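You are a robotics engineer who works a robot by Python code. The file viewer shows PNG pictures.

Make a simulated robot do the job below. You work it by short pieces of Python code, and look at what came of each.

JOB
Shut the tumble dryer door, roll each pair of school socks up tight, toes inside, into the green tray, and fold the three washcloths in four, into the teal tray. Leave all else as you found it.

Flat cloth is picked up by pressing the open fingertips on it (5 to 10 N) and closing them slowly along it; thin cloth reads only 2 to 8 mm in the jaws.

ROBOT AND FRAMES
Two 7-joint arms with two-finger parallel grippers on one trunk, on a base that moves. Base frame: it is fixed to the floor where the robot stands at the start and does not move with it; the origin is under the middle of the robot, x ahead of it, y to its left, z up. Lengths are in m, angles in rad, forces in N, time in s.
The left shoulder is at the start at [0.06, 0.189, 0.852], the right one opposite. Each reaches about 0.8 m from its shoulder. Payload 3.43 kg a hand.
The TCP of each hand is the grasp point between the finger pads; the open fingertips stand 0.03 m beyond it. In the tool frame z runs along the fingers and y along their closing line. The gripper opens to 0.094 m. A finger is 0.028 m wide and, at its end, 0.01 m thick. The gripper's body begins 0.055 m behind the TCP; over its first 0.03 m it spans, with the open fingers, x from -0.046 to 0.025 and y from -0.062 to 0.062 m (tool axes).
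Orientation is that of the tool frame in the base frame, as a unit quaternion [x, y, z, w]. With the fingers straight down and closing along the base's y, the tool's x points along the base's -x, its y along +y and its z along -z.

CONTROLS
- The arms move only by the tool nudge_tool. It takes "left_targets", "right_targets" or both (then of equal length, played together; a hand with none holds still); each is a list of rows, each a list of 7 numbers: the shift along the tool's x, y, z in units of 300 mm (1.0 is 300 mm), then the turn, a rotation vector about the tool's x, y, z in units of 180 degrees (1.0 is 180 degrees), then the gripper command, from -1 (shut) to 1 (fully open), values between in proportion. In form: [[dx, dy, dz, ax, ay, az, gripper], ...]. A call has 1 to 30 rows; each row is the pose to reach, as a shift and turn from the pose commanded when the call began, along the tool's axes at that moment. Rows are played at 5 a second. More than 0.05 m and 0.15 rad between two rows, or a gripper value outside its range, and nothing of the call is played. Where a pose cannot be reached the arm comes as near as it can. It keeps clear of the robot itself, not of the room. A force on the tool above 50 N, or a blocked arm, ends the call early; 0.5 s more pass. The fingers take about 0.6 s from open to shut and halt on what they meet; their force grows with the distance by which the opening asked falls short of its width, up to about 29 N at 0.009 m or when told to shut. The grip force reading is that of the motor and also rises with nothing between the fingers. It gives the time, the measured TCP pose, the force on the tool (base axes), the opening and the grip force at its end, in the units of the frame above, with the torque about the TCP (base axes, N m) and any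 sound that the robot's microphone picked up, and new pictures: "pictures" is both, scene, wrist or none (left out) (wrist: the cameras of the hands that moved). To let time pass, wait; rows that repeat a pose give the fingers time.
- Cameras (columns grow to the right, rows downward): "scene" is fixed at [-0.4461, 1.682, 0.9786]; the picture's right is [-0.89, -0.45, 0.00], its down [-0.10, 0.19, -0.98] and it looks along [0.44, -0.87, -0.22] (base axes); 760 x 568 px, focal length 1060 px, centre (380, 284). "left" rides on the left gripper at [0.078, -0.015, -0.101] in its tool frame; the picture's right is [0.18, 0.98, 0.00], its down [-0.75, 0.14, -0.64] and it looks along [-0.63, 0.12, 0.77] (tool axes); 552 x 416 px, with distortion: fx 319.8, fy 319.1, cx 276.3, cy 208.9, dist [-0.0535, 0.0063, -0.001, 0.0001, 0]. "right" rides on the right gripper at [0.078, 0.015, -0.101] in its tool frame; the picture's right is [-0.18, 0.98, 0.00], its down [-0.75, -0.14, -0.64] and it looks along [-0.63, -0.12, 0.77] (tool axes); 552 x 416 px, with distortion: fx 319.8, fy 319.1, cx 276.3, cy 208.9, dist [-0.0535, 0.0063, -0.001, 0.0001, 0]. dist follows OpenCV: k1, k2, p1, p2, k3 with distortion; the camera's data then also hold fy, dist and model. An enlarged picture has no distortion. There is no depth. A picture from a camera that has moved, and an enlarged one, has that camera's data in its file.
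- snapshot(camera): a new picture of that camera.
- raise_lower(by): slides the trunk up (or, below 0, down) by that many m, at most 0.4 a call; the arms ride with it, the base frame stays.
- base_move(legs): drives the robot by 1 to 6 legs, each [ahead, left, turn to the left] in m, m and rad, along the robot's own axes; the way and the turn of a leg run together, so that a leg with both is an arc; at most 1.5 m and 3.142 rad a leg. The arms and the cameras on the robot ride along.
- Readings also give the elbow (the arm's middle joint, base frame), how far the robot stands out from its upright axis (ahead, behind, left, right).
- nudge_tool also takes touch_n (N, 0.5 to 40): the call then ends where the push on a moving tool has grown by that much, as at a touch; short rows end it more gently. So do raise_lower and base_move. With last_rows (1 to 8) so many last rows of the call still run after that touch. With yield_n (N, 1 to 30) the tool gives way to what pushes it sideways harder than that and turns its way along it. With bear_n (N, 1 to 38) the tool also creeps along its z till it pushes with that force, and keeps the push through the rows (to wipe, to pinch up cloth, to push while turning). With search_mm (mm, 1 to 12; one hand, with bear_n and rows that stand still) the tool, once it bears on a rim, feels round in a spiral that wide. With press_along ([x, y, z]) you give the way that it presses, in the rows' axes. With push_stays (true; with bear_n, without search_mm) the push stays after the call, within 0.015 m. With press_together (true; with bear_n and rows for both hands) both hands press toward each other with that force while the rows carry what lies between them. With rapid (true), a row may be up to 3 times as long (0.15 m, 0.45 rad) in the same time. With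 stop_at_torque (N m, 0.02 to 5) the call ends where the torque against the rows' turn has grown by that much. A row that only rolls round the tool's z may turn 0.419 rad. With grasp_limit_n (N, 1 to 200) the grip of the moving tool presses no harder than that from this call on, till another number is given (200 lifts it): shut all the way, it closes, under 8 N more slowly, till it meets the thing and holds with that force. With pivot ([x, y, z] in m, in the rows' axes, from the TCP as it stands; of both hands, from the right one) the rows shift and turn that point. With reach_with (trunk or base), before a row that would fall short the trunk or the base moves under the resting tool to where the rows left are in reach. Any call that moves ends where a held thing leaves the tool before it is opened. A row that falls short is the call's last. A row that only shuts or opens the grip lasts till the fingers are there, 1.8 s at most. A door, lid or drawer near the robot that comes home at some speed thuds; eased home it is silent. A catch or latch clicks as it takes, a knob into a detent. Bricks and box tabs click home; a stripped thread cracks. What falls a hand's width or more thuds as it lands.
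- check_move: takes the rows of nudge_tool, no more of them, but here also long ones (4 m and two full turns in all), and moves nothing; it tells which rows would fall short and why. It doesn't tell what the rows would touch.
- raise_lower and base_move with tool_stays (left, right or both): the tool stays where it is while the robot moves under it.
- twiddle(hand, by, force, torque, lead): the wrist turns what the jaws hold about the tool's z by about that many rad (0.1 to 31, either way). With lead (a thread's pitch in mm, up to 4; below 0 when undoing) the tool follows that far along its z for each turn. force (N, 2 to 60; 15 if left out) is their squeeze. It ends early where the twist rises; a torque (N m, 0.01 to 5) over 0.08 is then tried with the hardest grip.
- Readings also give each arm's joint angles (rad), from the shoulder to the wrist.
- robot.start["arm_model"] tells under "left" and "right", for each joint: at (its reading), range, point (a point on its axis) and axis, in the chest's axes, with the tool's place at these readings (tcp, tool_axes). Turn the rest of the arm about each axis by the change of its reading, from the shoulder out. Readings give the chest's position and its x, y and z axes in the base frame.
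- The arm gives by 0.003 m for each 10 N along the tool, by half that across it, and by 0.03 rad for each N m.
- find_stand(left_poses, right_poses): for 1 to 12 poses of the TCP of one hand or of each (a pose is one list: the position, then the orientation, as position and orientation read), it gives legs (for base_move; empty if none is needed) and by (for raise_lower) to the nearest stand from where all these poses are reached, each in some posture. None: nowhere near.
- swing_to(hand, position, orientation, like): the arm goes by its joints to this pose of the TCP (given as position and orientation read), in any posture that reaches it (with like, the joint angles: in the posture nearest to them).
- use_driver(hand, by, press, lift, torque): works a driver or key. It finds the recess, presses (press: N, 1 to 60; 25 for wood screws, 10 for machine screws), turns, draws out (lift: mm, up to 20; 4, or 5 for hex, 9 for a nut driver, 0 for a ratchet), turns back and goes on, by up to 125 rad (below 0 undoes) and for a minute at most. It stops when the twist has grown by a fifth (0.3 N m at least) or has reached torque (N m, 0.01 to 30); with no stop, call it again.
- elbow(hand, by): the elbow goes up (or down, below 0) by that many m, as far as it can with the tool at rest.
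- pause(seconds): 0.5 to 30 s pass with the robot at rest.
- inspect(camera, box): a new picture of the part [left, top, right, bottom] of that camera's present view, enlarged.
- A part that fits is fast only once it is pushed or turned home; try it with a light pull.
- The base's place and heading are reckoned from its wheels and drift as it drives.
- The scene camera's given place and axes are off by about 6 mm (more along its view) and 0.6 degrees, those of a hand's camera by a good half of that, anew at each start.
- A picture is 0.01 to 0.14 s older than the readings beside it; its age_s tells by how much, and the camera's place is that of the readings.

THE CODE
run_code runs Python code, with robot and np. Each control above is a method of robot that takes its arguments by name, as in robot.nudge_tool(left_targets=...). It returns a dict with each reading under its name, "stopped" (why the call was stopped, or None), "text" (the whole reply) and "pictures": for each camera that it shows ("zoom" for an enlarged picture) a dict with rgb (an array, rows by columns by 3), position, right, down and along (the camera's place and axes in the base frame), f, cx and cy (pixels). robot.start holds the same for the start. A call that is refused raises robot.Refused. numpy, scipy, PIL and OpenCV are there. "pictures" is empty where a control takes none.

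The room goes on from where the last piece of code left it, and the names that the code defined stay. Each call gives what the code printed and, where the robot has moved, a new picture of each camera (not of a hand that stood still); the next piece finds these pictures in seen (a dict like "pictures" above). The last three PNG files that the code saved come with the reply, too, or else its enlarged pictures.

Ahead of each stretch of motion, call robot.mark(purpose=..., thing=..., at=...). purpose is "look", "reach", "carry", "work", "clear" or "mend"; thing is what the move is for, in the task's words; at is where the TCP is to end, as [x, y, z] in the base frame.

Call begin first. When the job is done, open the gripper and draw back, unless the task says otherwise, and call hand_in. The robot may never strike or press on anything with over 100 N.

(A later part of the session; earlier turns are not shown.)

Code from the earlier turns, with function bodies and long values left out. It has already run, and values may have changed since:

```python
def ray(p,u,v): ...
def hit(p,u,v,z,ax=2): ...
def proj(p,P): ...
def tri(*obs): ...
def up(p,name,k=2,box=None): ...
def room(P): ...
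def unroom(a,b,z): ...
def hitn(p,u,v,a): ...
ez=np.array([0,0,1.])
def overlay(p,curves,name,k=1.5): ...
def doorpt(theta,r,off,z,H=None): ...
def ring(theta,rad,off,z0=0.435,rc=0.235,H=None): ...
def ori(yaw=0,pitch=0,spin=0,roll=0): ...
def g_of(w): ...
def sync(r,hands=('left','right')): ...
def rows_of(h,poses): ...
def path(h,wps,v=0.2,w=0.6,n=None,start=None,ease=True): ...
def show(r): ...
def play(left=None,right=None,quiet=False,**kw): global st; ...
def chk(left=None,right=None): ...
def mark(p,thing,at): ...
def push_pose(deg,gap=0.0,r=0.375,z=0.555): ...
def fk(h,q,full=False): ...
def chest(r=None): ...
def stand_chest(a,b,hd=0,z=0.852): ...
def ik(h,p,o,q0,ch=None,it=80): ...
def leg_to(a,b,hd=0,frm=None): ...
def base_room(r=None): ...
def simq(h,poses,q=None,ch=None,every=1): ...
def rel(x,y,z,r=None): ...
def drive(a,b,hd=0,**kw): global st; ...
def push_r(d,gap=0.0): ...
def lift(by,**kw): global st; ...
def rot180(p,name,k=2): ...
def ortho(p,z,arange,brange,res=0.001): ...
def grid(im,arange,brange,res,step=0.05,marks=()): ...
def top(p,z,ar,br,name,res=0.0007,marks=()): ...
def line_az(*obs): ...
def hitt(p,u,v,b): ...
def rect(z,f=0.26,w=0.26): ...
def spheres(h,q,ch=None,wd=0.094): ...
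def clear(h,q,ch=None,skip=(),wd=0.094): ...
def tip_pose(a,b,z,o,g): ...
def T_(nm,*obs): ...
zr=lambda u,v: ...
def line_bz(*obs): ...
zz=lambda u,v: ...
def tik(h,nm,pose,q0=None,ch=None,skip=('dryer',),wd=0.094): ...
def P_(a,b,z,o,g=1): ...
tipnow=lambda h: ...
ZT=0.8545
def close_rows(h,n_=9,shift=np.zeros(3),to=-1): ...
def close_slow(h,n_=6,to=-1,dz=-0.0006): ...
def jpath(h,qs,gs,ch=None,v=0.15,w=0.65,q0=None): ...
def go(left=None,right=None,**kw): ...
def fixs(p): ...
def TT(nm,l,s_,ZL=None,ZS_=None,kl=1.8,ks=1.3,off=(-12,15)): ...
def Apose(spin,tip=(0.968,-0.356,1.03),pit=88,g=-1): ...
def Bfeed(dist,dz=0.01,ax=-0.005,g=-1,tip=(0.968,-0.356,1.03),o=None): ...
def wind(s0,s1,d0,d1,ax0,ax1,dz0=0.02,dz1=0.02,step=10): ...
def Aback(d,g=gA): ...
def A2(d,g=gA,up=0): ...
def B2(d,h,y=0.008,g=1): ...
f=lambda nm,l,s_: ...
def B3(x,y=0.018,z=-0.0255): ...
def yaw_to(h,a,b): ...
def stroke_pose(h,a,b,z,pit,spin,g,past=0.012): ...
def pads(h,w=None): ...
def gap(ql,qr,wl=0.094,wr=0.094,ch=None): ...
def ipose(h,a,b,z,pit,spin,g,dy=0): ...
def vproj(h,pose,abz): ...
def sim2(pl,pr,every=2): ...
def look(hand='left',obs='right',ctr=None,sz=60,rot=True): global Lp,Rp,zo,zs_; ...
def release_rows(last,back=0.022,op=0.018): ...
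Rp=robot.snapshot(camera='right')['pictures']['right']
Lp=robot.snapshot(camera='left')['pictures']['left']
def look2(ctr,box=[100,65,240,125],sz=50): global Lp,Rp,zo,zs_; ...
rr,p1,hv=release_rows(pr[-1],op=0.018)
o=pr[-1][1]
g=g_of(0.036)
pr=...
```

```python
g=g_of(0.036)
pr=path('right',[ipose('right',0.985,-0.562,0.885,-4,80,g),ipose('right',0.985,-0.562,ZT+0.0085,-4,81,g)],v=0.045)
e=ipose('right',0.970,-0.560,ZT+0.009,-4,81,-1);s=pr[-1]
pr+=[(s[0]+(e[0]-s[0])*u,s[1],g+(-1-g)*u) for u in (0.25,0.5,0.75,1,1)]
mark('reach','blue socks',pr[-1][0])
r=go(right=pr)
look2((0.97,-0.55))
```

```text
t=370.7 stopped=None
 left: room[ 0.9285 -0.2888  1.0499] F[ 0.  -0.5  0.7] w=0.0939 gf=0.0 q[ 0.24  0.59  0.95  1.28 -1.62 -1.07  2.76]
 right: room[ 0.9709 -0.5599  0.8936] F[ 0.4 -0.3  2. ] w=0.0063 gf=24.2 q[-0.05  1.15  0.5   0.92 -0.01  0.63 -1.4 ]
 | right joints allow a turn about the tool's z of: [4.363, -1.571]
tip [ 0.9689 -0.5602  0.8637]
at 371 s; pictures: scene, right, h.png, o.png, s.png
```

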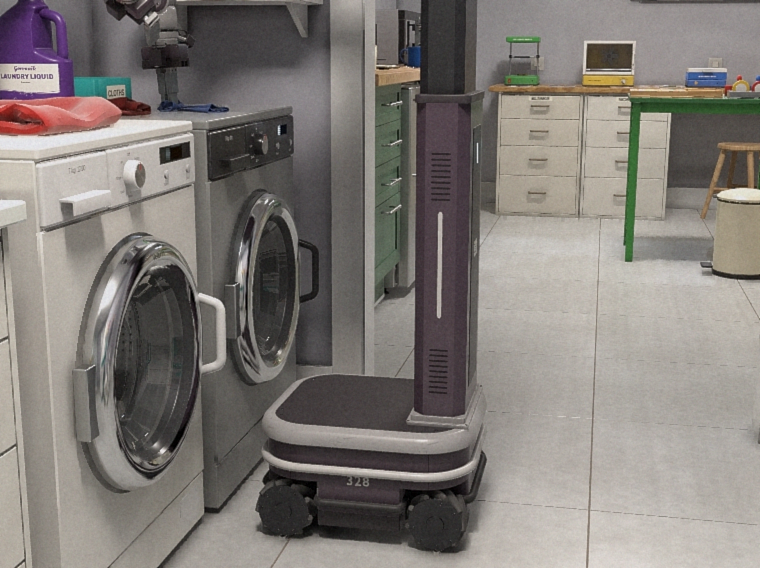

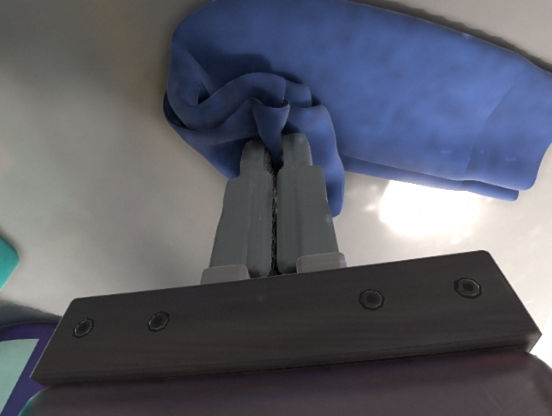

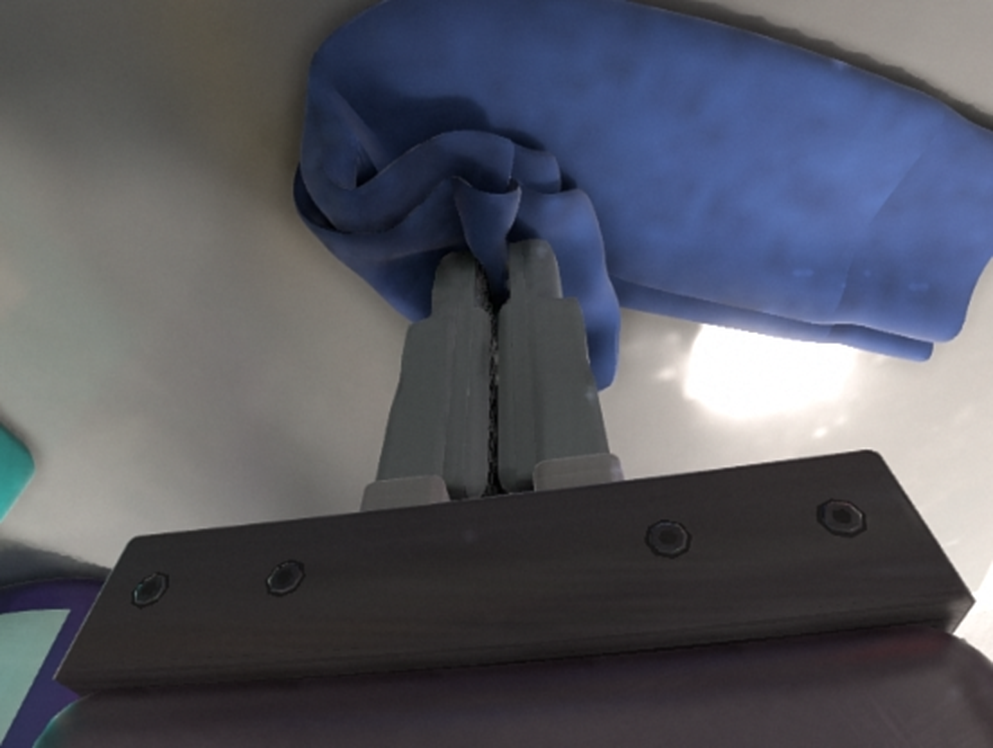

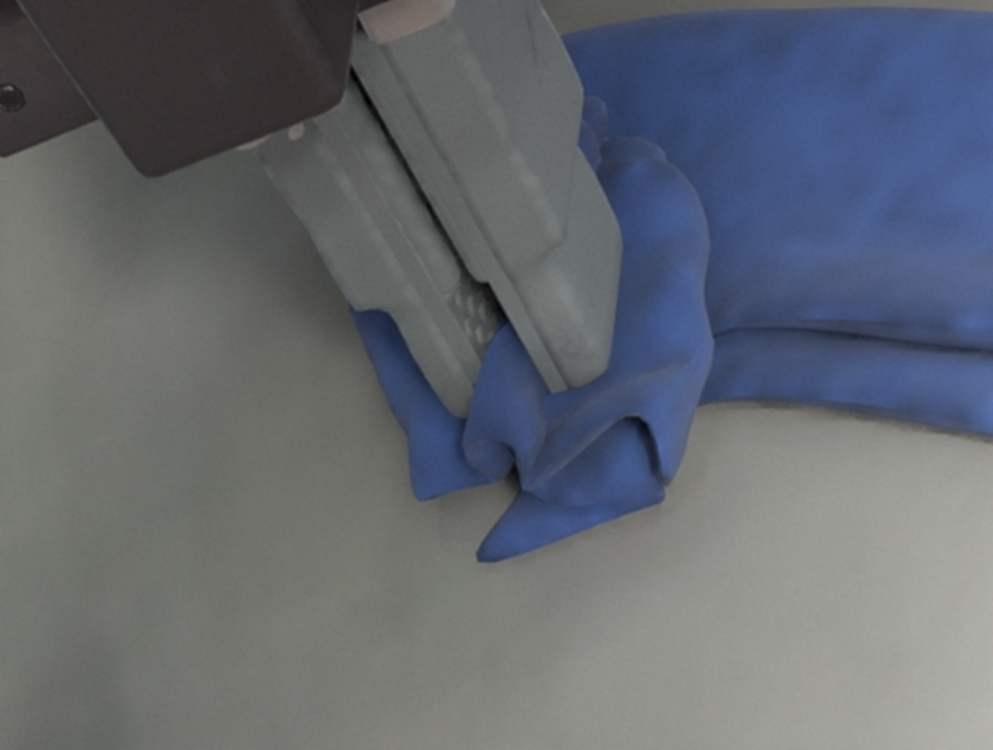

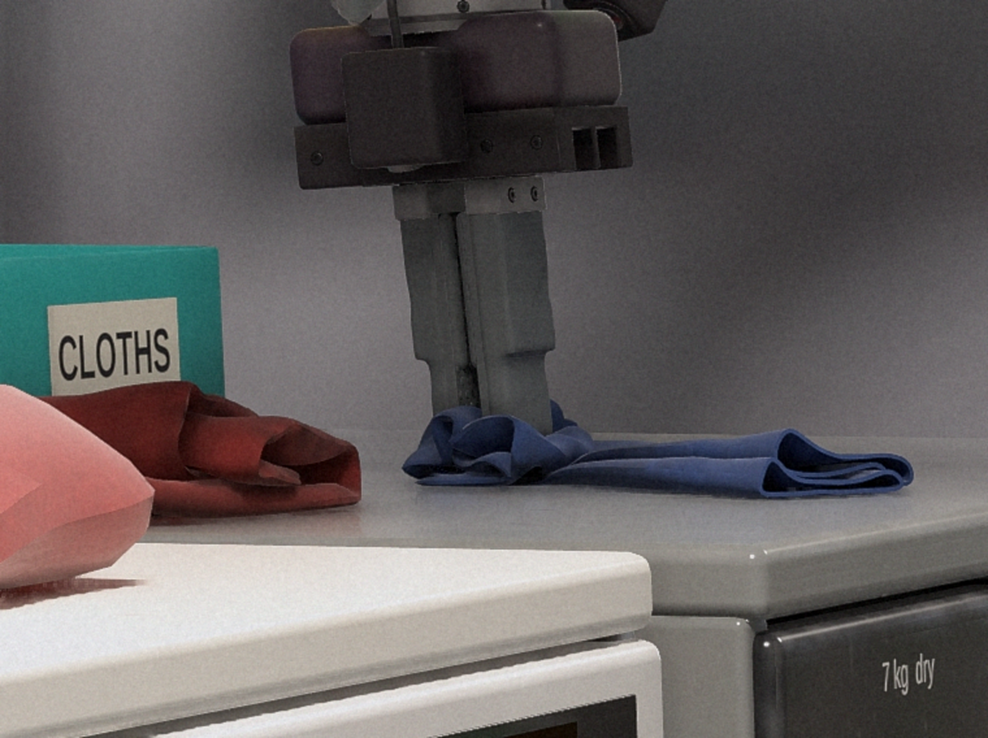

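```python
pr=path('right',[ipose('right',0.974,-0.56,ZT+0.032,14,82,-1),ipose('right',0.976,-0.56,ZT+0.046,42,84,-1),ipose('right',0.972,-0.56,ZT+0.053,73,87,-1)],v=0.06,w=0.6)
sim2(None,pr,3)
mark('work','blue socks',pr[-1][0])
r=go(right=pr)
look2((0.96,-0.55))
```

```text
0 [ 0.24  0.59  0.95  1.28 -1.62 -1.07  2.76] 0 [-0.05  1.08  0.55  0.99 -0.    0.52 -1.41] 0.0 (0.207, 'fing', 'body') {} {}
3 [ 0.24  0.59  0.95  1.28 -1.62 -1.07  2.76] 0 [-0.05  0.85  0.76  1.19 -0.    0.06 -1.43] 0.0 (0.206, 'fing', 'body') {} {}
6 [ 0.24  0.59  0.95  1.28 -1.62 -1.07  2.76] 0 [-0.05  0.74  0.99  1.3  -0.   -0.56 -1.46] 0.0 (0.212, 'fing', 'body') {} {}
9 [ 0.24  0.59  0.95  1.28 -1.62 -1.07  2.76] 0 [-0.05  0.85  1.15  1.21  0.   -1.1  -1.5 ] 0.0 (0.215, 'fing', 'body') {} {}
12 [ 0.24  0.59  0.95  1.28 -1.62 -1.07  2.76] 0 [-0.05  1.03  1.2   1.04 -0.   -1.41 -1.52] 0.0 (0.216, 'fing', 'body') {} {}
t=374.0 stopped=None
 left: room[ 0.929  -0.2888  1.0497] F[ 0.1 -0.6  1. ] w=0.0939 gf=0.0 q[ 0.24  0.6   0.92  1.31 -1.62 -1.07  2.76]
 right: room[ 0.9428 -0.5622  0.9152] F[-2.3 -0.8 -0.8] w=0.0057 gf=22.2 q[-0.04  0.9   1.49  0.76 -0.   -1.3  -1.52]
 | right joints allow a turn about the tool's z of: [4.363, -1.396]
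tip [ 0.9715 -0.5607  0.9065]
at 375 s; pictures: scene, right, h.png, o.png, s.png
```

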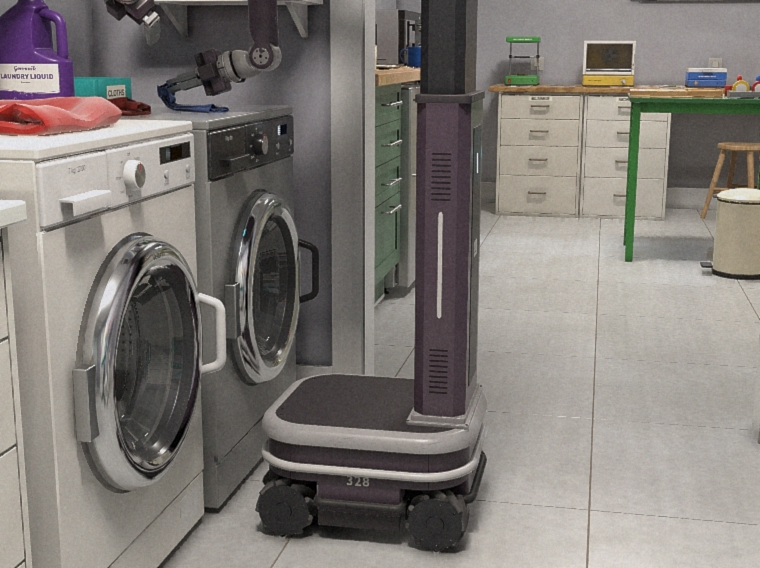

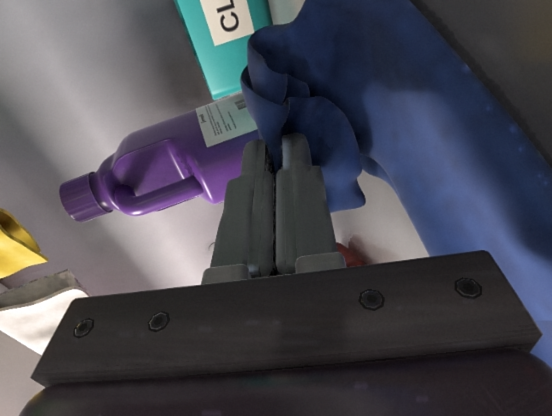

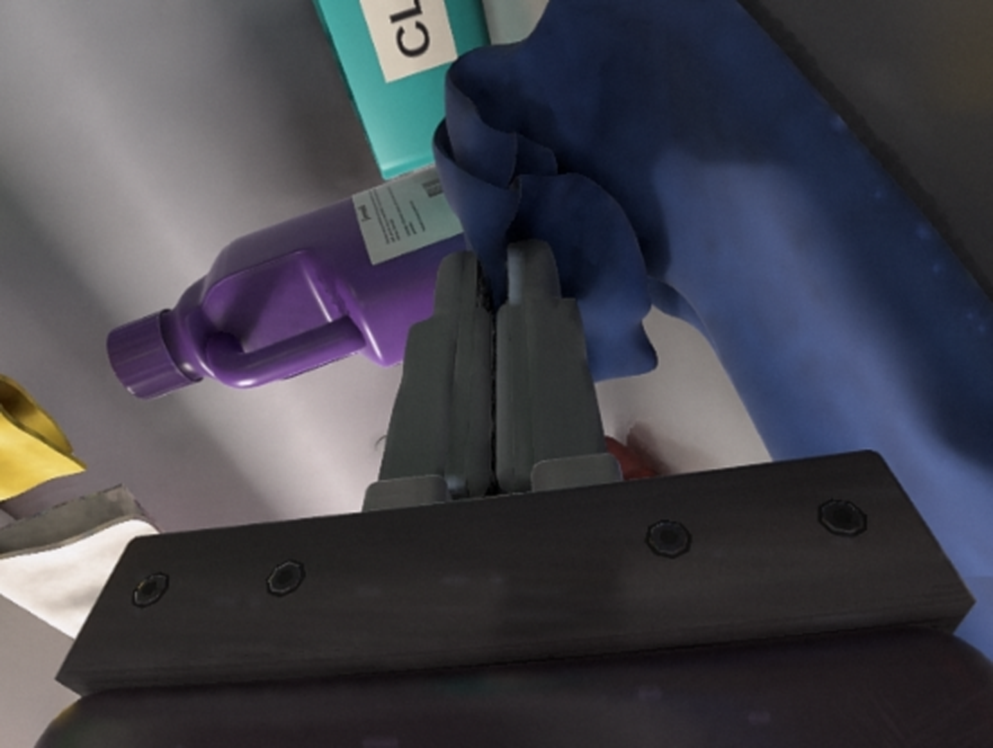

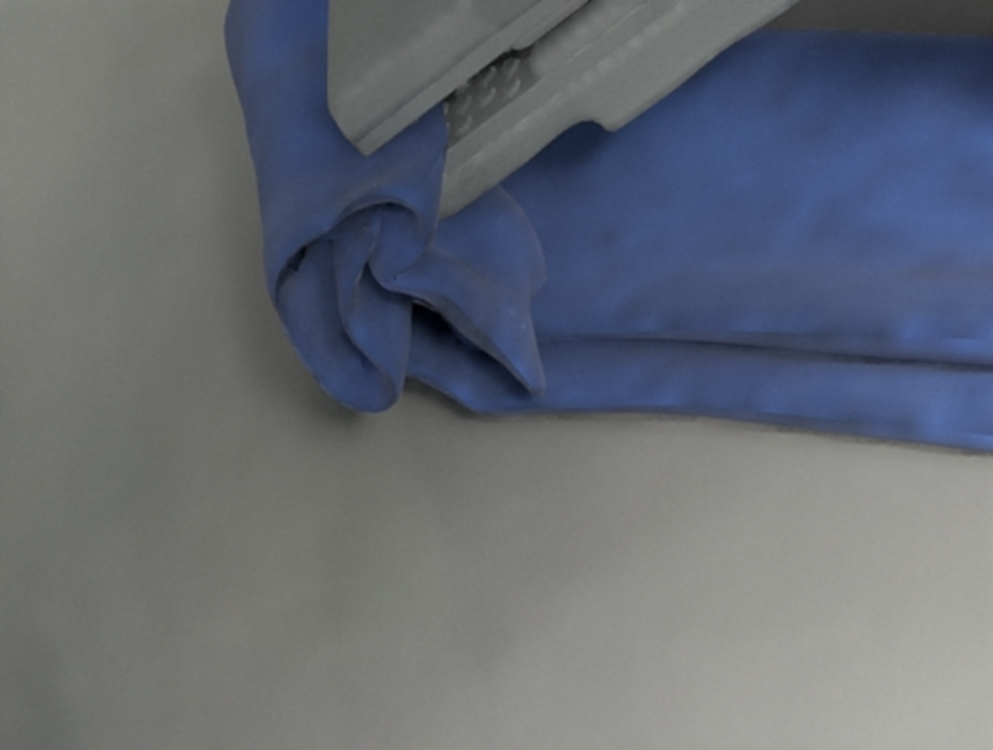

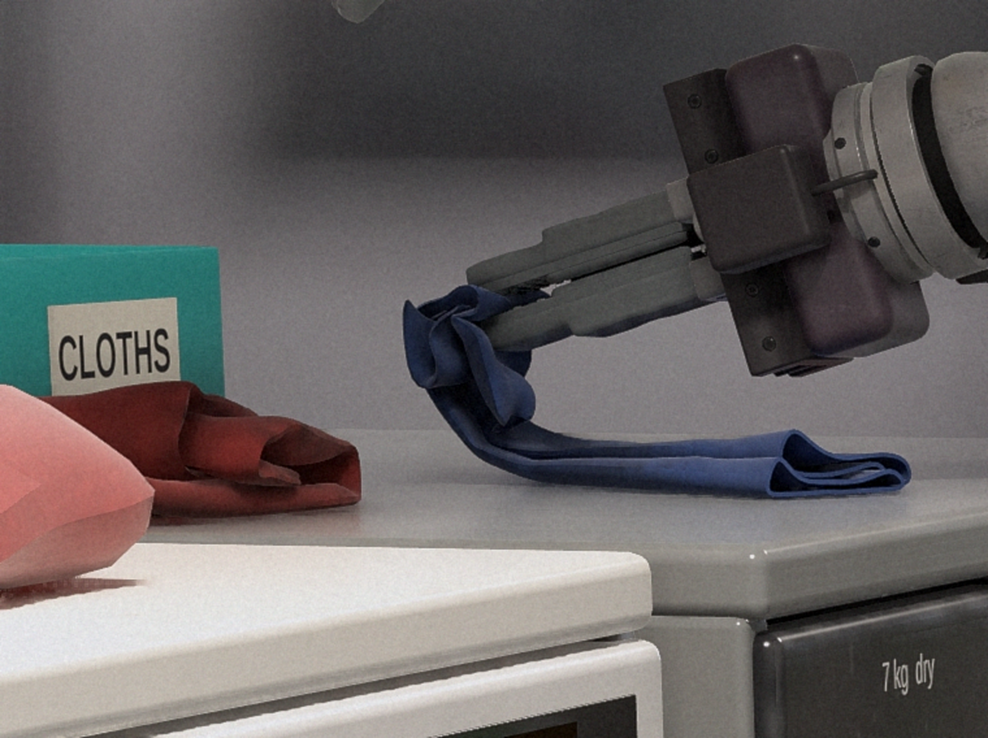

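```python
pr=path('right',[ipose('right',0.952,-0.556,ZT+0.047,71,89,-1,-8),ipose('right',0.936,-0.551,ZT+0.034,62,90,-1,-17)],v=0.04,w=0.45)
sim2(None,pr,3)
r=go(right=pr)
look2((0.94,-0.55))
```

```text
0 [ 0.24  0.6   0.92  1.31 -1.62 -1.07  2.76] 0 [-0.08  0.89  1.5   0.78  0.06 -1.29 -1.52] 0.0 (0.213, 'fing', 'body') {} {}
3 [ 0.24  0.6   0.92  1.31 -1.62 -1.07  2.76] 0 [-0.25  0.84  1.51  0.84  0.37 -1.23 -1.54] 0.0 (0.194, 'fing', 'body') {} {}
5 [ 0.24  0.6   0.92  1.31 -1.62 -1.07  2.76] 0 [-0.33  0.79  1.49  0.89  0.54 -1.11 -1.55] 0.0 (0.183, 'fing', 'body') {} {}
t=376.3 stopped=None
 left: room[ 0.9287 -0.2886  1.0499] F[ 0.1 -0.7  0.7] w=0.0939 gf=0.0 q[ 0.24  0.62  0.92  1.3  -1.62 -1.07  2.75]
 right: room[ 0.9091 -0.5454  0.9022] F[-2.  -1.  -0.6] w=0.0057 gf=22.0 q[-0.33  0.86  1.4   0.96  0.53 -1.15 -1.53]
 | right joints allow a turn about the tool's z of: [4.538, -1.571]
tip [ 0.9351 -0.5512  0.8883]
at 377 s; pictures: scene, right, h.png, o.png, s.png
```

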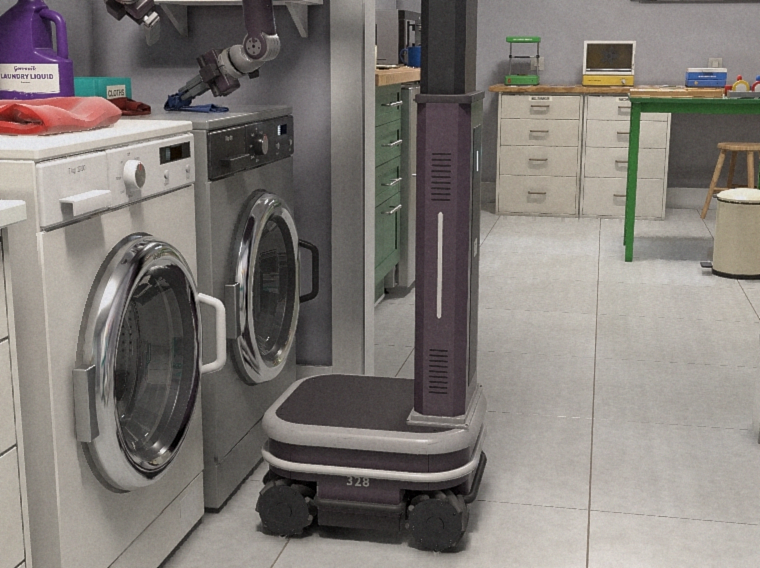

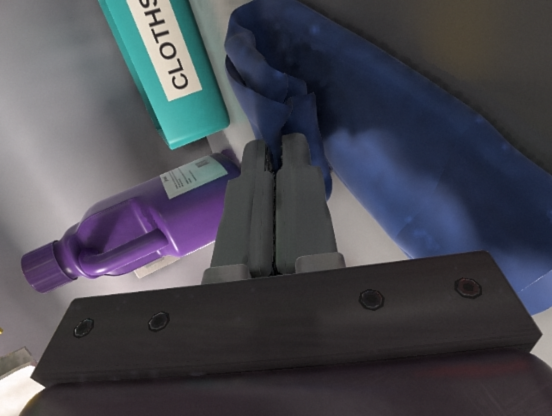

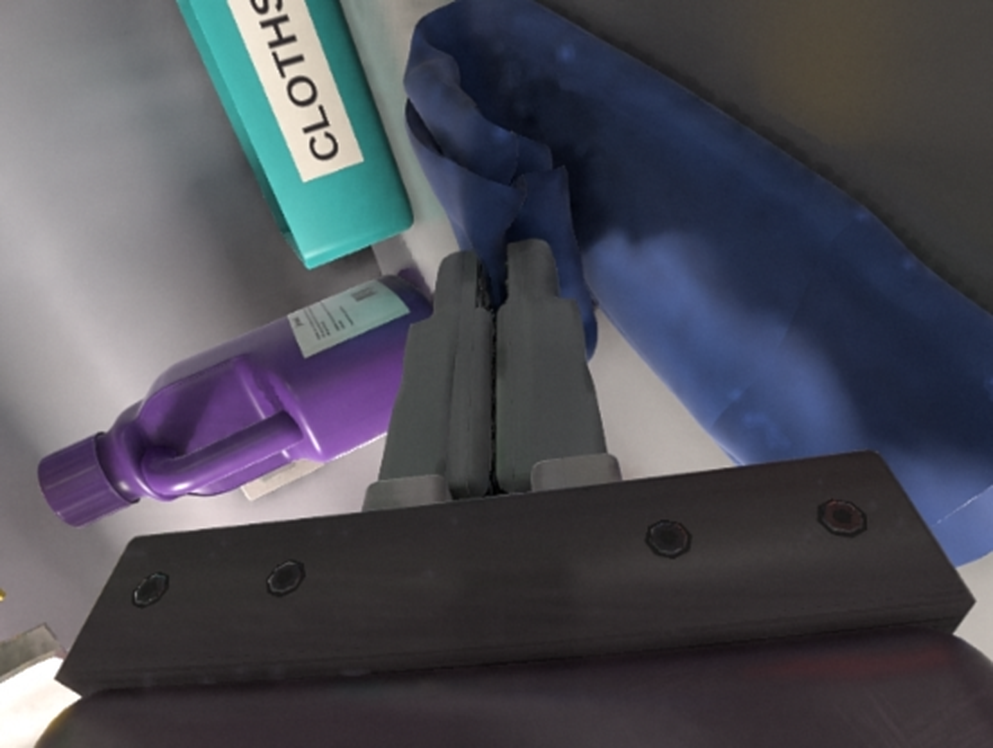

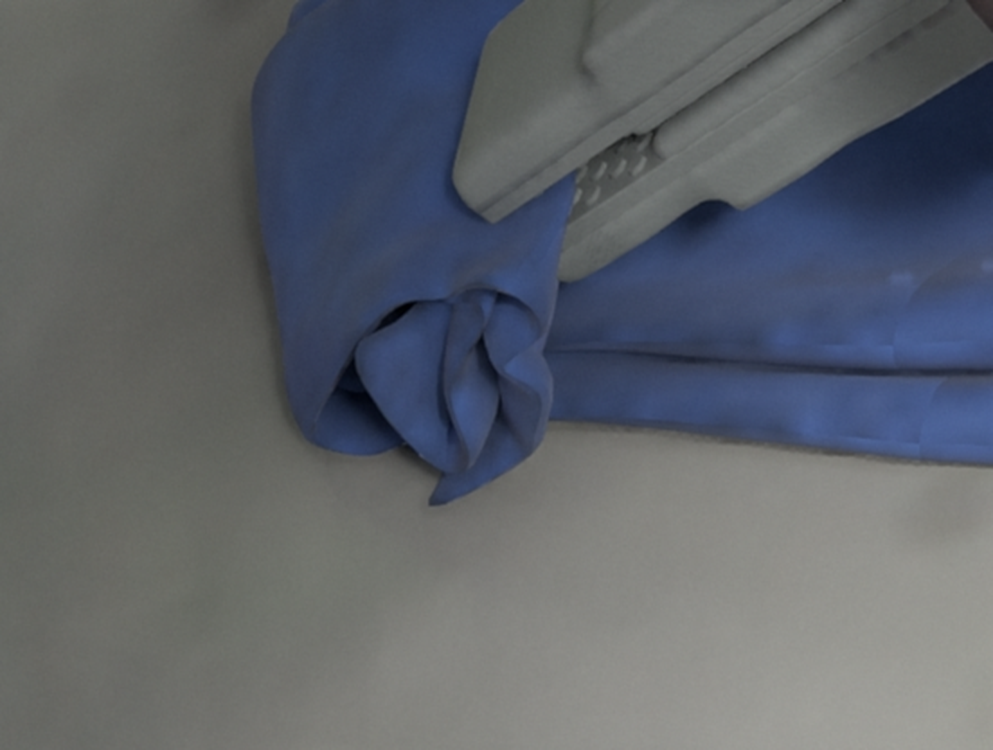

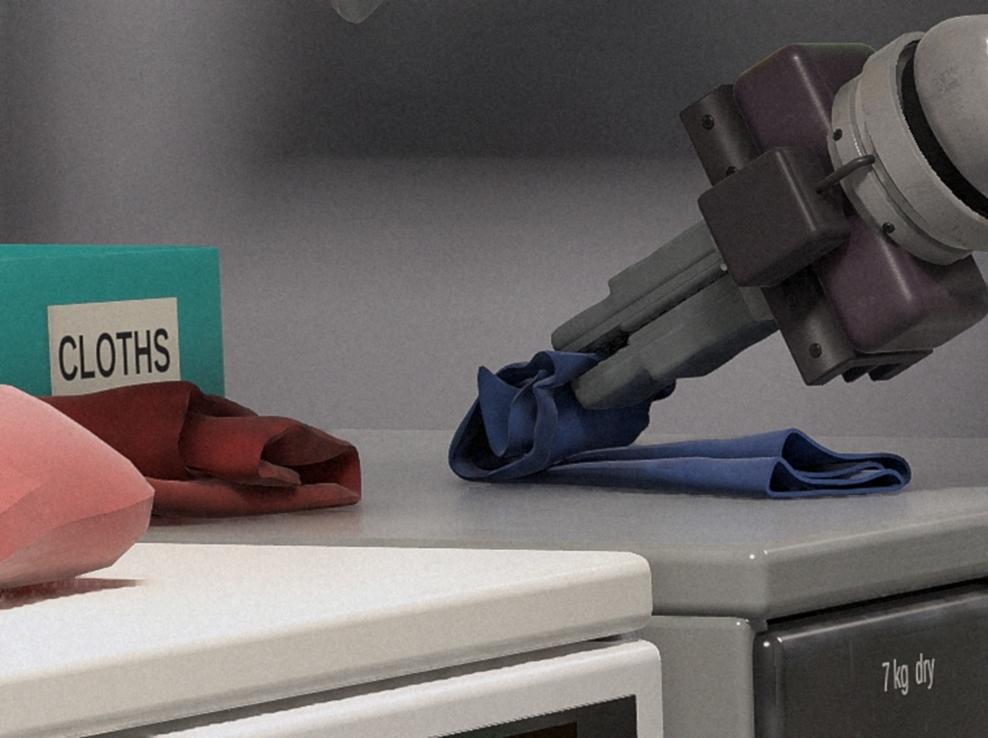

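```python
def rel2(h,last,op=0.024,back=0.035):
    p,o,_=last;yv=o.apply([0,1,0]);yv=yv*np.sign(yv[2]);zv=o.apply([0,0,1])
    p1=p+yv*0.004
    rr=[(p+yv*0.002,o,g_of(op-0.008)),(p1,o,g_of(op)),(p1,o,g_of(op))]
    return rr+path(h,[(p1-zv*back*0.6-ez*0.002,o,g_of(op)),(p1-zv*back+ez*0.008,o,g_of(op+0.006))],v=0.05,start=rr[-1])
pr=path('right',[ipose('right',0.923,-0.547,ZT+0.027,57,90,-1,-22)],v=0.03,w=0.4)
pr+=rel2('right',pr[-1])
mark('clear','blue socks',pr[-1][0])
r=go(right=pr)
look2((0.93,-0.54))
```

```text
t=379.8 stopped=None
 left: room[ 0.9284 -0.2885  1.0499] F[ 0.  -0.6  0.7] w=0.0939 gf=0.0 q[ 0.24  0.62  0.92  1.3  -1.62 -1.07  2.75]
 right: room[ 0.8718 -0.5317  0.9275] F[-1.7 -0.6 -0.5] w=0.03 gf=0.0 q[-0.47  0.65  1.44  1.17  0.73 -1.07 -1.49]
 | right joints allow a turn about the tool's z of: [4.538, -1.571]
tip [ 0.8958 -0.5391  0.9111]
at 380 s; pictures: scene, right, h.png, o.png, s.png
```

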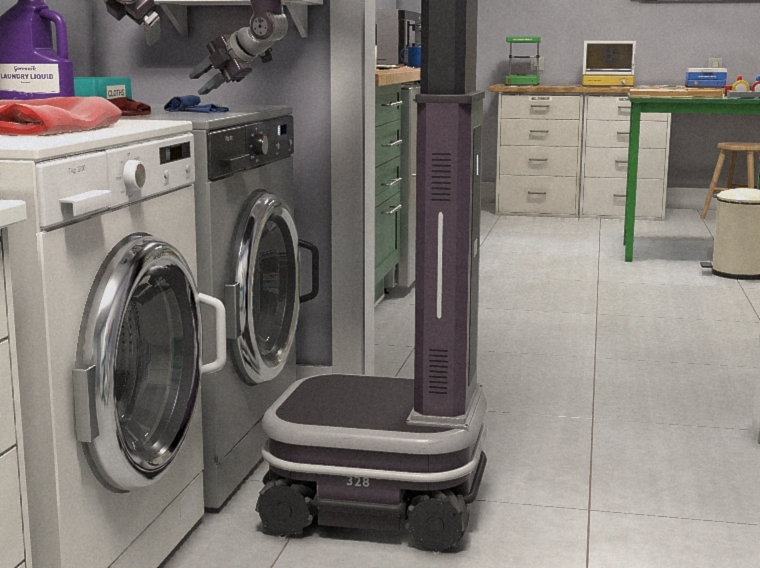

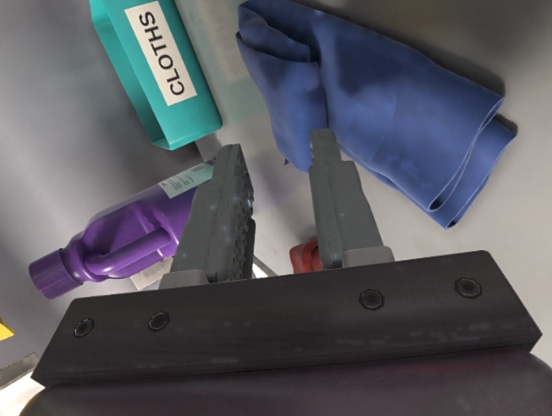

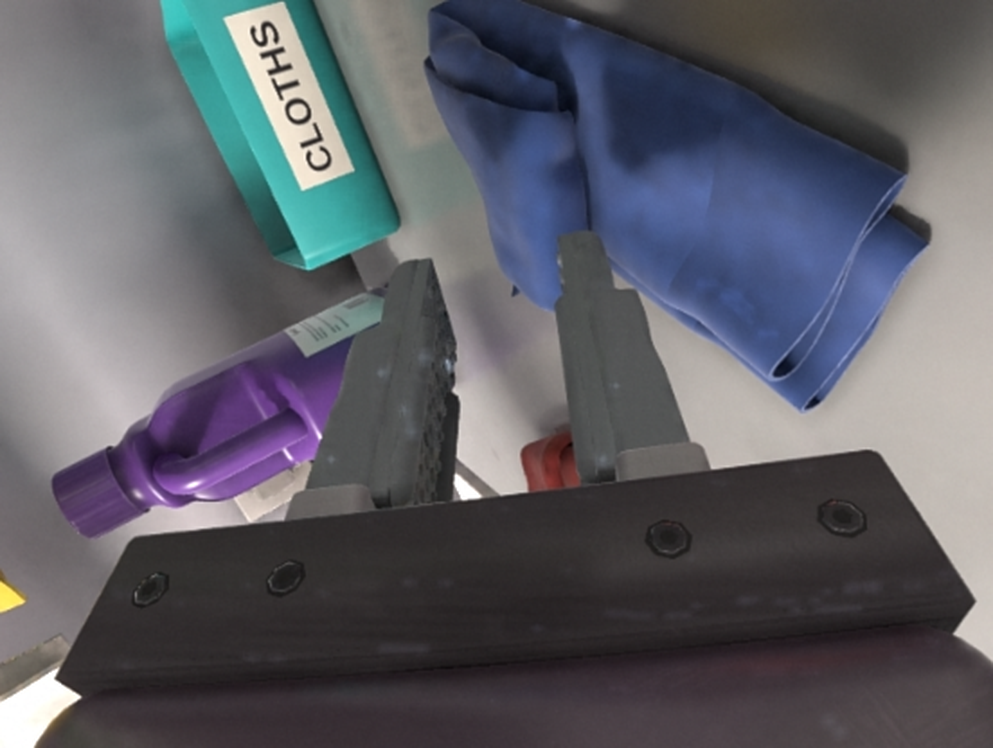

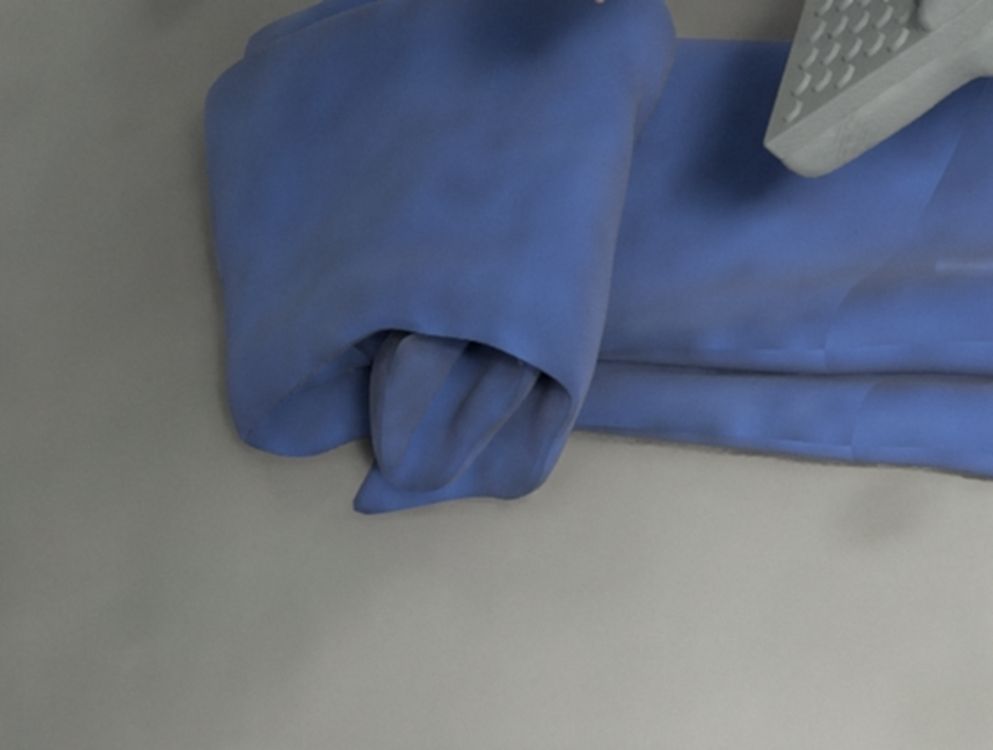

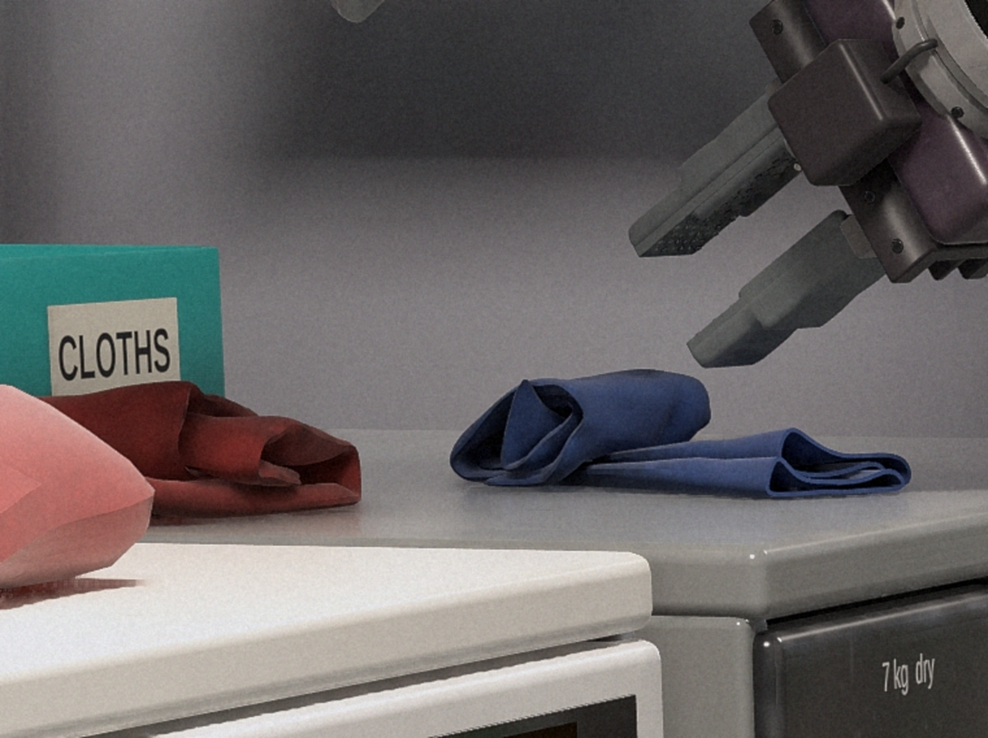

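```python
g=g_of(0.038)
pr=path('right',[ipose('right',0.917,-0.545,0.915,40,80,g),ipose('right',0.938,-0.552,0.908,12,72,g),ipose('right',0.948,-0.556,0.90,-8,69,g)],v=0.08,w=0.65)
sim2(None,pr,3)
mark('reach','blue socks',pr[-1][0])
r=go(right=pr)
look2((0.93,-0.54))
top(Rp,0.877,(0.8,1.02),(-0.65,-0.46),'t2.png',res=0.0003)
top(Lp,0.877,(0.8,1.02),(-0.65,-0.46),'t.png',res=0.0003)
```

```text
0 [ 0.24  0.62  0.92  1.3  -1.62 -1.07  2.75] 0 [-0.39  0.59  1.44  1.2   0.59 -1.01 -1.49] 0.0 (0.179, 'fing', 'body') {} {}
3 [ 0.24  0.62  0.92  1.3  -1.62 -1.07  2.75] 0 [-0.12  0.46  1.39  1.29  0.08 -0.71 -1.43] 0.0 (0.199, 'fing', 'body') {} {}
6 [ 0.24  0.62  0.92  1.3  -1.62 -1.07  2.75] 0 [-0.08  0.55  1.11  1.21  0.06 -0.08 -1.36] 0.0 (0.194, 'fing', 'body') {} {}
9 [ 0.24  0.62  0.92  1.3  -1.62 -1.07  2.75] 0 [-0.06  0.81  0.81  1.02 -0.    0.48 -1.23] 0.0 (0.191, 'fing', 'body') {} {}
11 [ 0.24  0.62  0.92  1.3  -1.62 -1.07  2.75] 0 [-0.06  1.    0.65  0.88  0.    0.76 -1.21] 0.0 (0.194, 'fing', 'body') {} {}
t=383.4 stopped=None
 left: room[ 0.9292 -0.2888  1.0497] F[-0.2 -0.4  0.6] w=0.0939 gf=0.0 q[ 0.24  0.61  0.92  1.3  -1.62 -1.07  2.75]
 right: room[ 0.9516 -0.5563  0.9292] F[-0.2 -0.7  0.8] w=0.0369 gf=0.2 q[-0.06  1.17  0.2   1.27 -0.01  0.64 -1.2 ]
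 | right joints allow a turn about the tool's z of: [4.189, -1.745]
tip [ 0.9474 -0.5567  0.8995]
at 383 s; pictures: scene, right, s.png, t2.png, t.png
```

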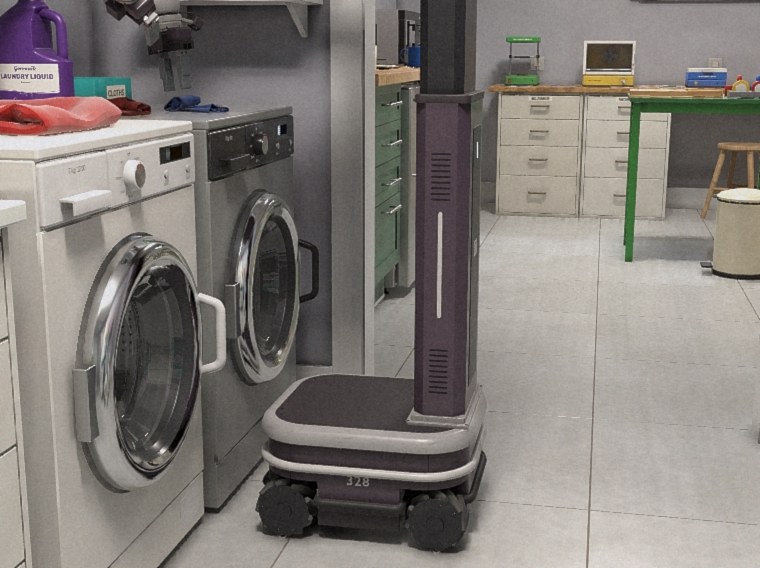

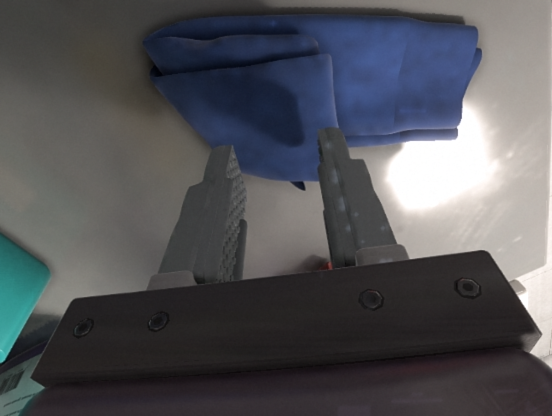

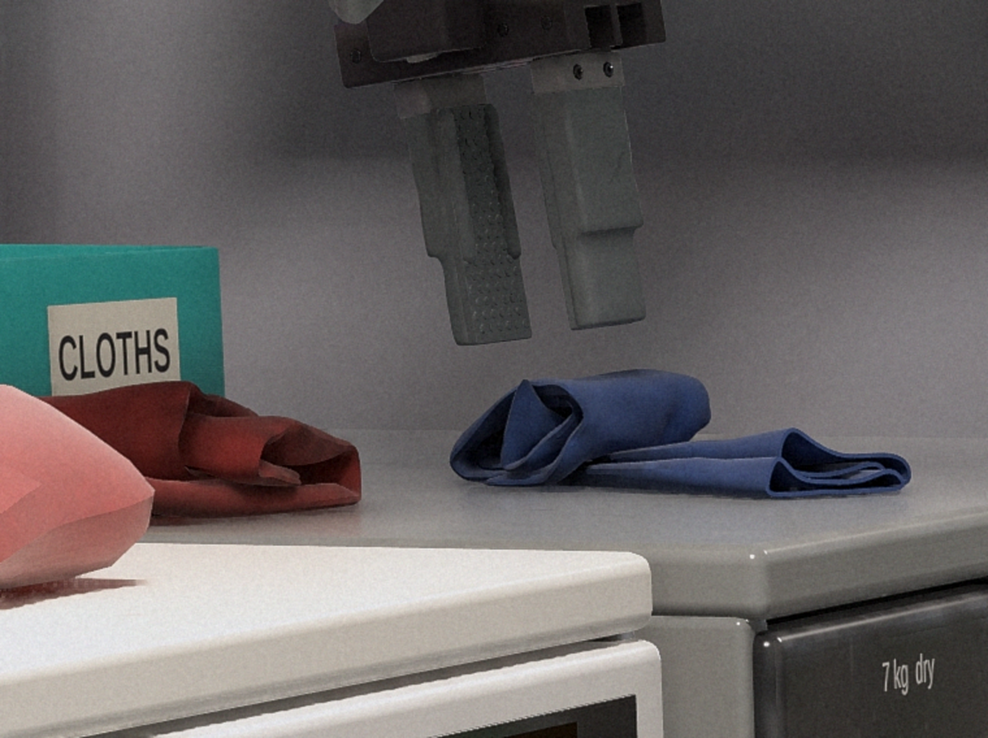

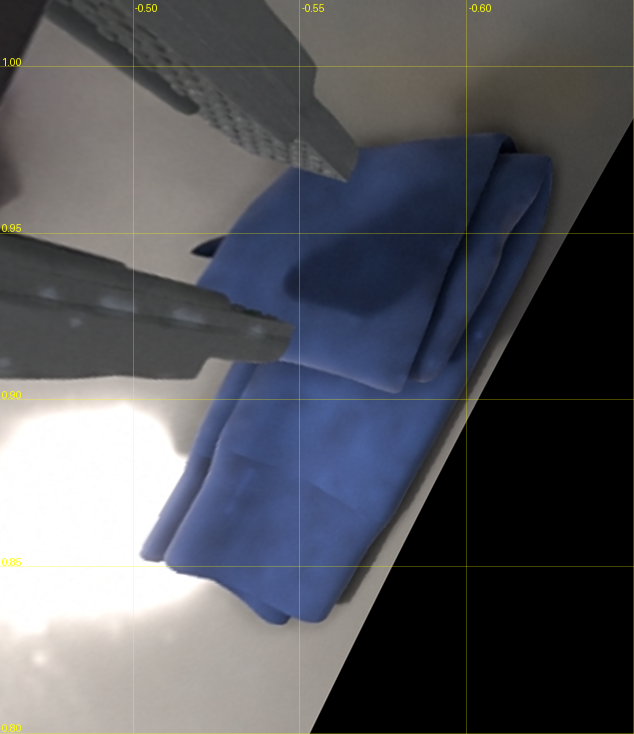

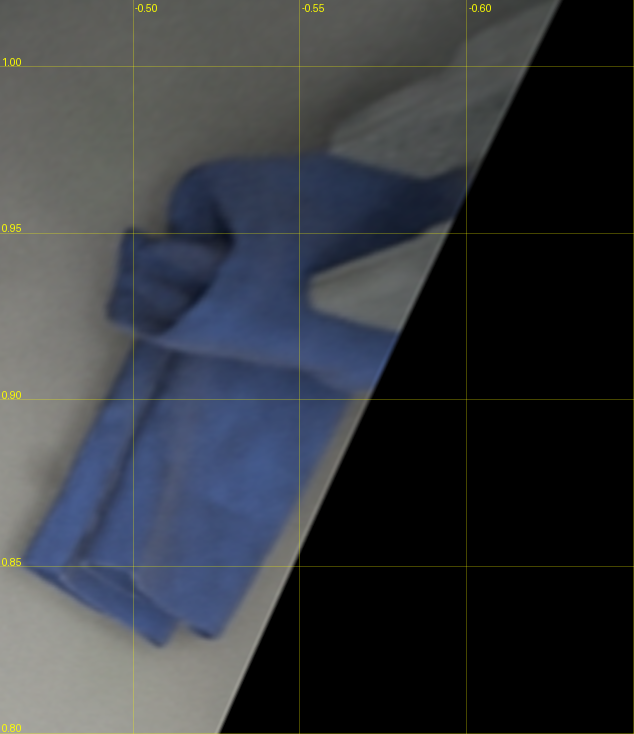

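```python
oM=ori(-15,-12,176)
pr=path('right',[tip_pose(0.935,-0.553,0.902,ori(-5,-10,122),0.6),tip_pose(0.930,-0.551,0.893,oM,1)],v=0.08,w=0.7)
sim2(None,pr,3)
mark('reach','blue socks',pr[-1][0])
r=go(right=pr)
look2((0.93,-0.54))
top(Rp,0.875,(0.8,1.02),(-0.65,-0.46),'t2.png',res=0.0003)
```

```text
0 [ 0.24  0.61  0.92  1.3  -1.62 -1.07  2.75] 0 [-0.06  1.17  0.19  1.27  0.01  0.65 -1.29] 0.0 (0.195, 'fing', 'body') {} {}
3 [ 0.24  0.61  0.92  1.3  -1.62 -1.07  2.75] 0 [-0.06  1.16  0.2   1.28  0.02  0.65 -1.6 ] 0.0 (0.203, 'fing', 'wrist') {} {}
6 [ 0.24  0.61  0.92  1.3  -1.62 -1.07  2.75] 0 [-0.05  1.16  0.2   1.29  0.04  0.66 -2.02] 0.0 (0.188, 'fing', 'body') {} {}
9 [ 0.24  0.61  0.92  1.3  -1.62 -1.07  2.75] 0 [-0.05  1.17  0.21  1.28  0.08  0.67 -2.46] 0.0 (0.183, 'fing', 'body') {} {}
12 [ 0.24  0.61  0.92  1.3  -1.62 -1.07  2.75] 0 [-0.04  1.18  0.21  1.26  0.09  0.69 -2.77] 0.0 (0.186, 'fing', 'body') {} {}
13 [ 0.24  0.61  0.92  1.3  -1.62 -1.07  2.75] 0 [-0.04  1.19  0.21  1.25  0.1   0.69 -2.85] 0.0 (0.187, 'fing', 'body') {} {}
t=386.6 stopped=None
 left: room[ 0.9286 -0.2888  1.0499] F[-0.2 -0.5  0.4] w=0.0939 gf=0.0 q[ 0.24  0.61  0.92  1.3  -1.62 -1.07  2.75]
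 right: room[ 0.936  -0.553   0.9213] F[ 0.4 -0.4  1.1] w=0.0921 gf=0.1 q[-0.04  1.18  0.23  1.24  0.1   0.69 -2.85]
 | right joints allow a turn about the tool's z of: [5.76, 0.0]
tip [ 0.93   -0.5514  0.892 ]
at 387 s; pictures: scene, right, o.png, s.png, t2.png
```

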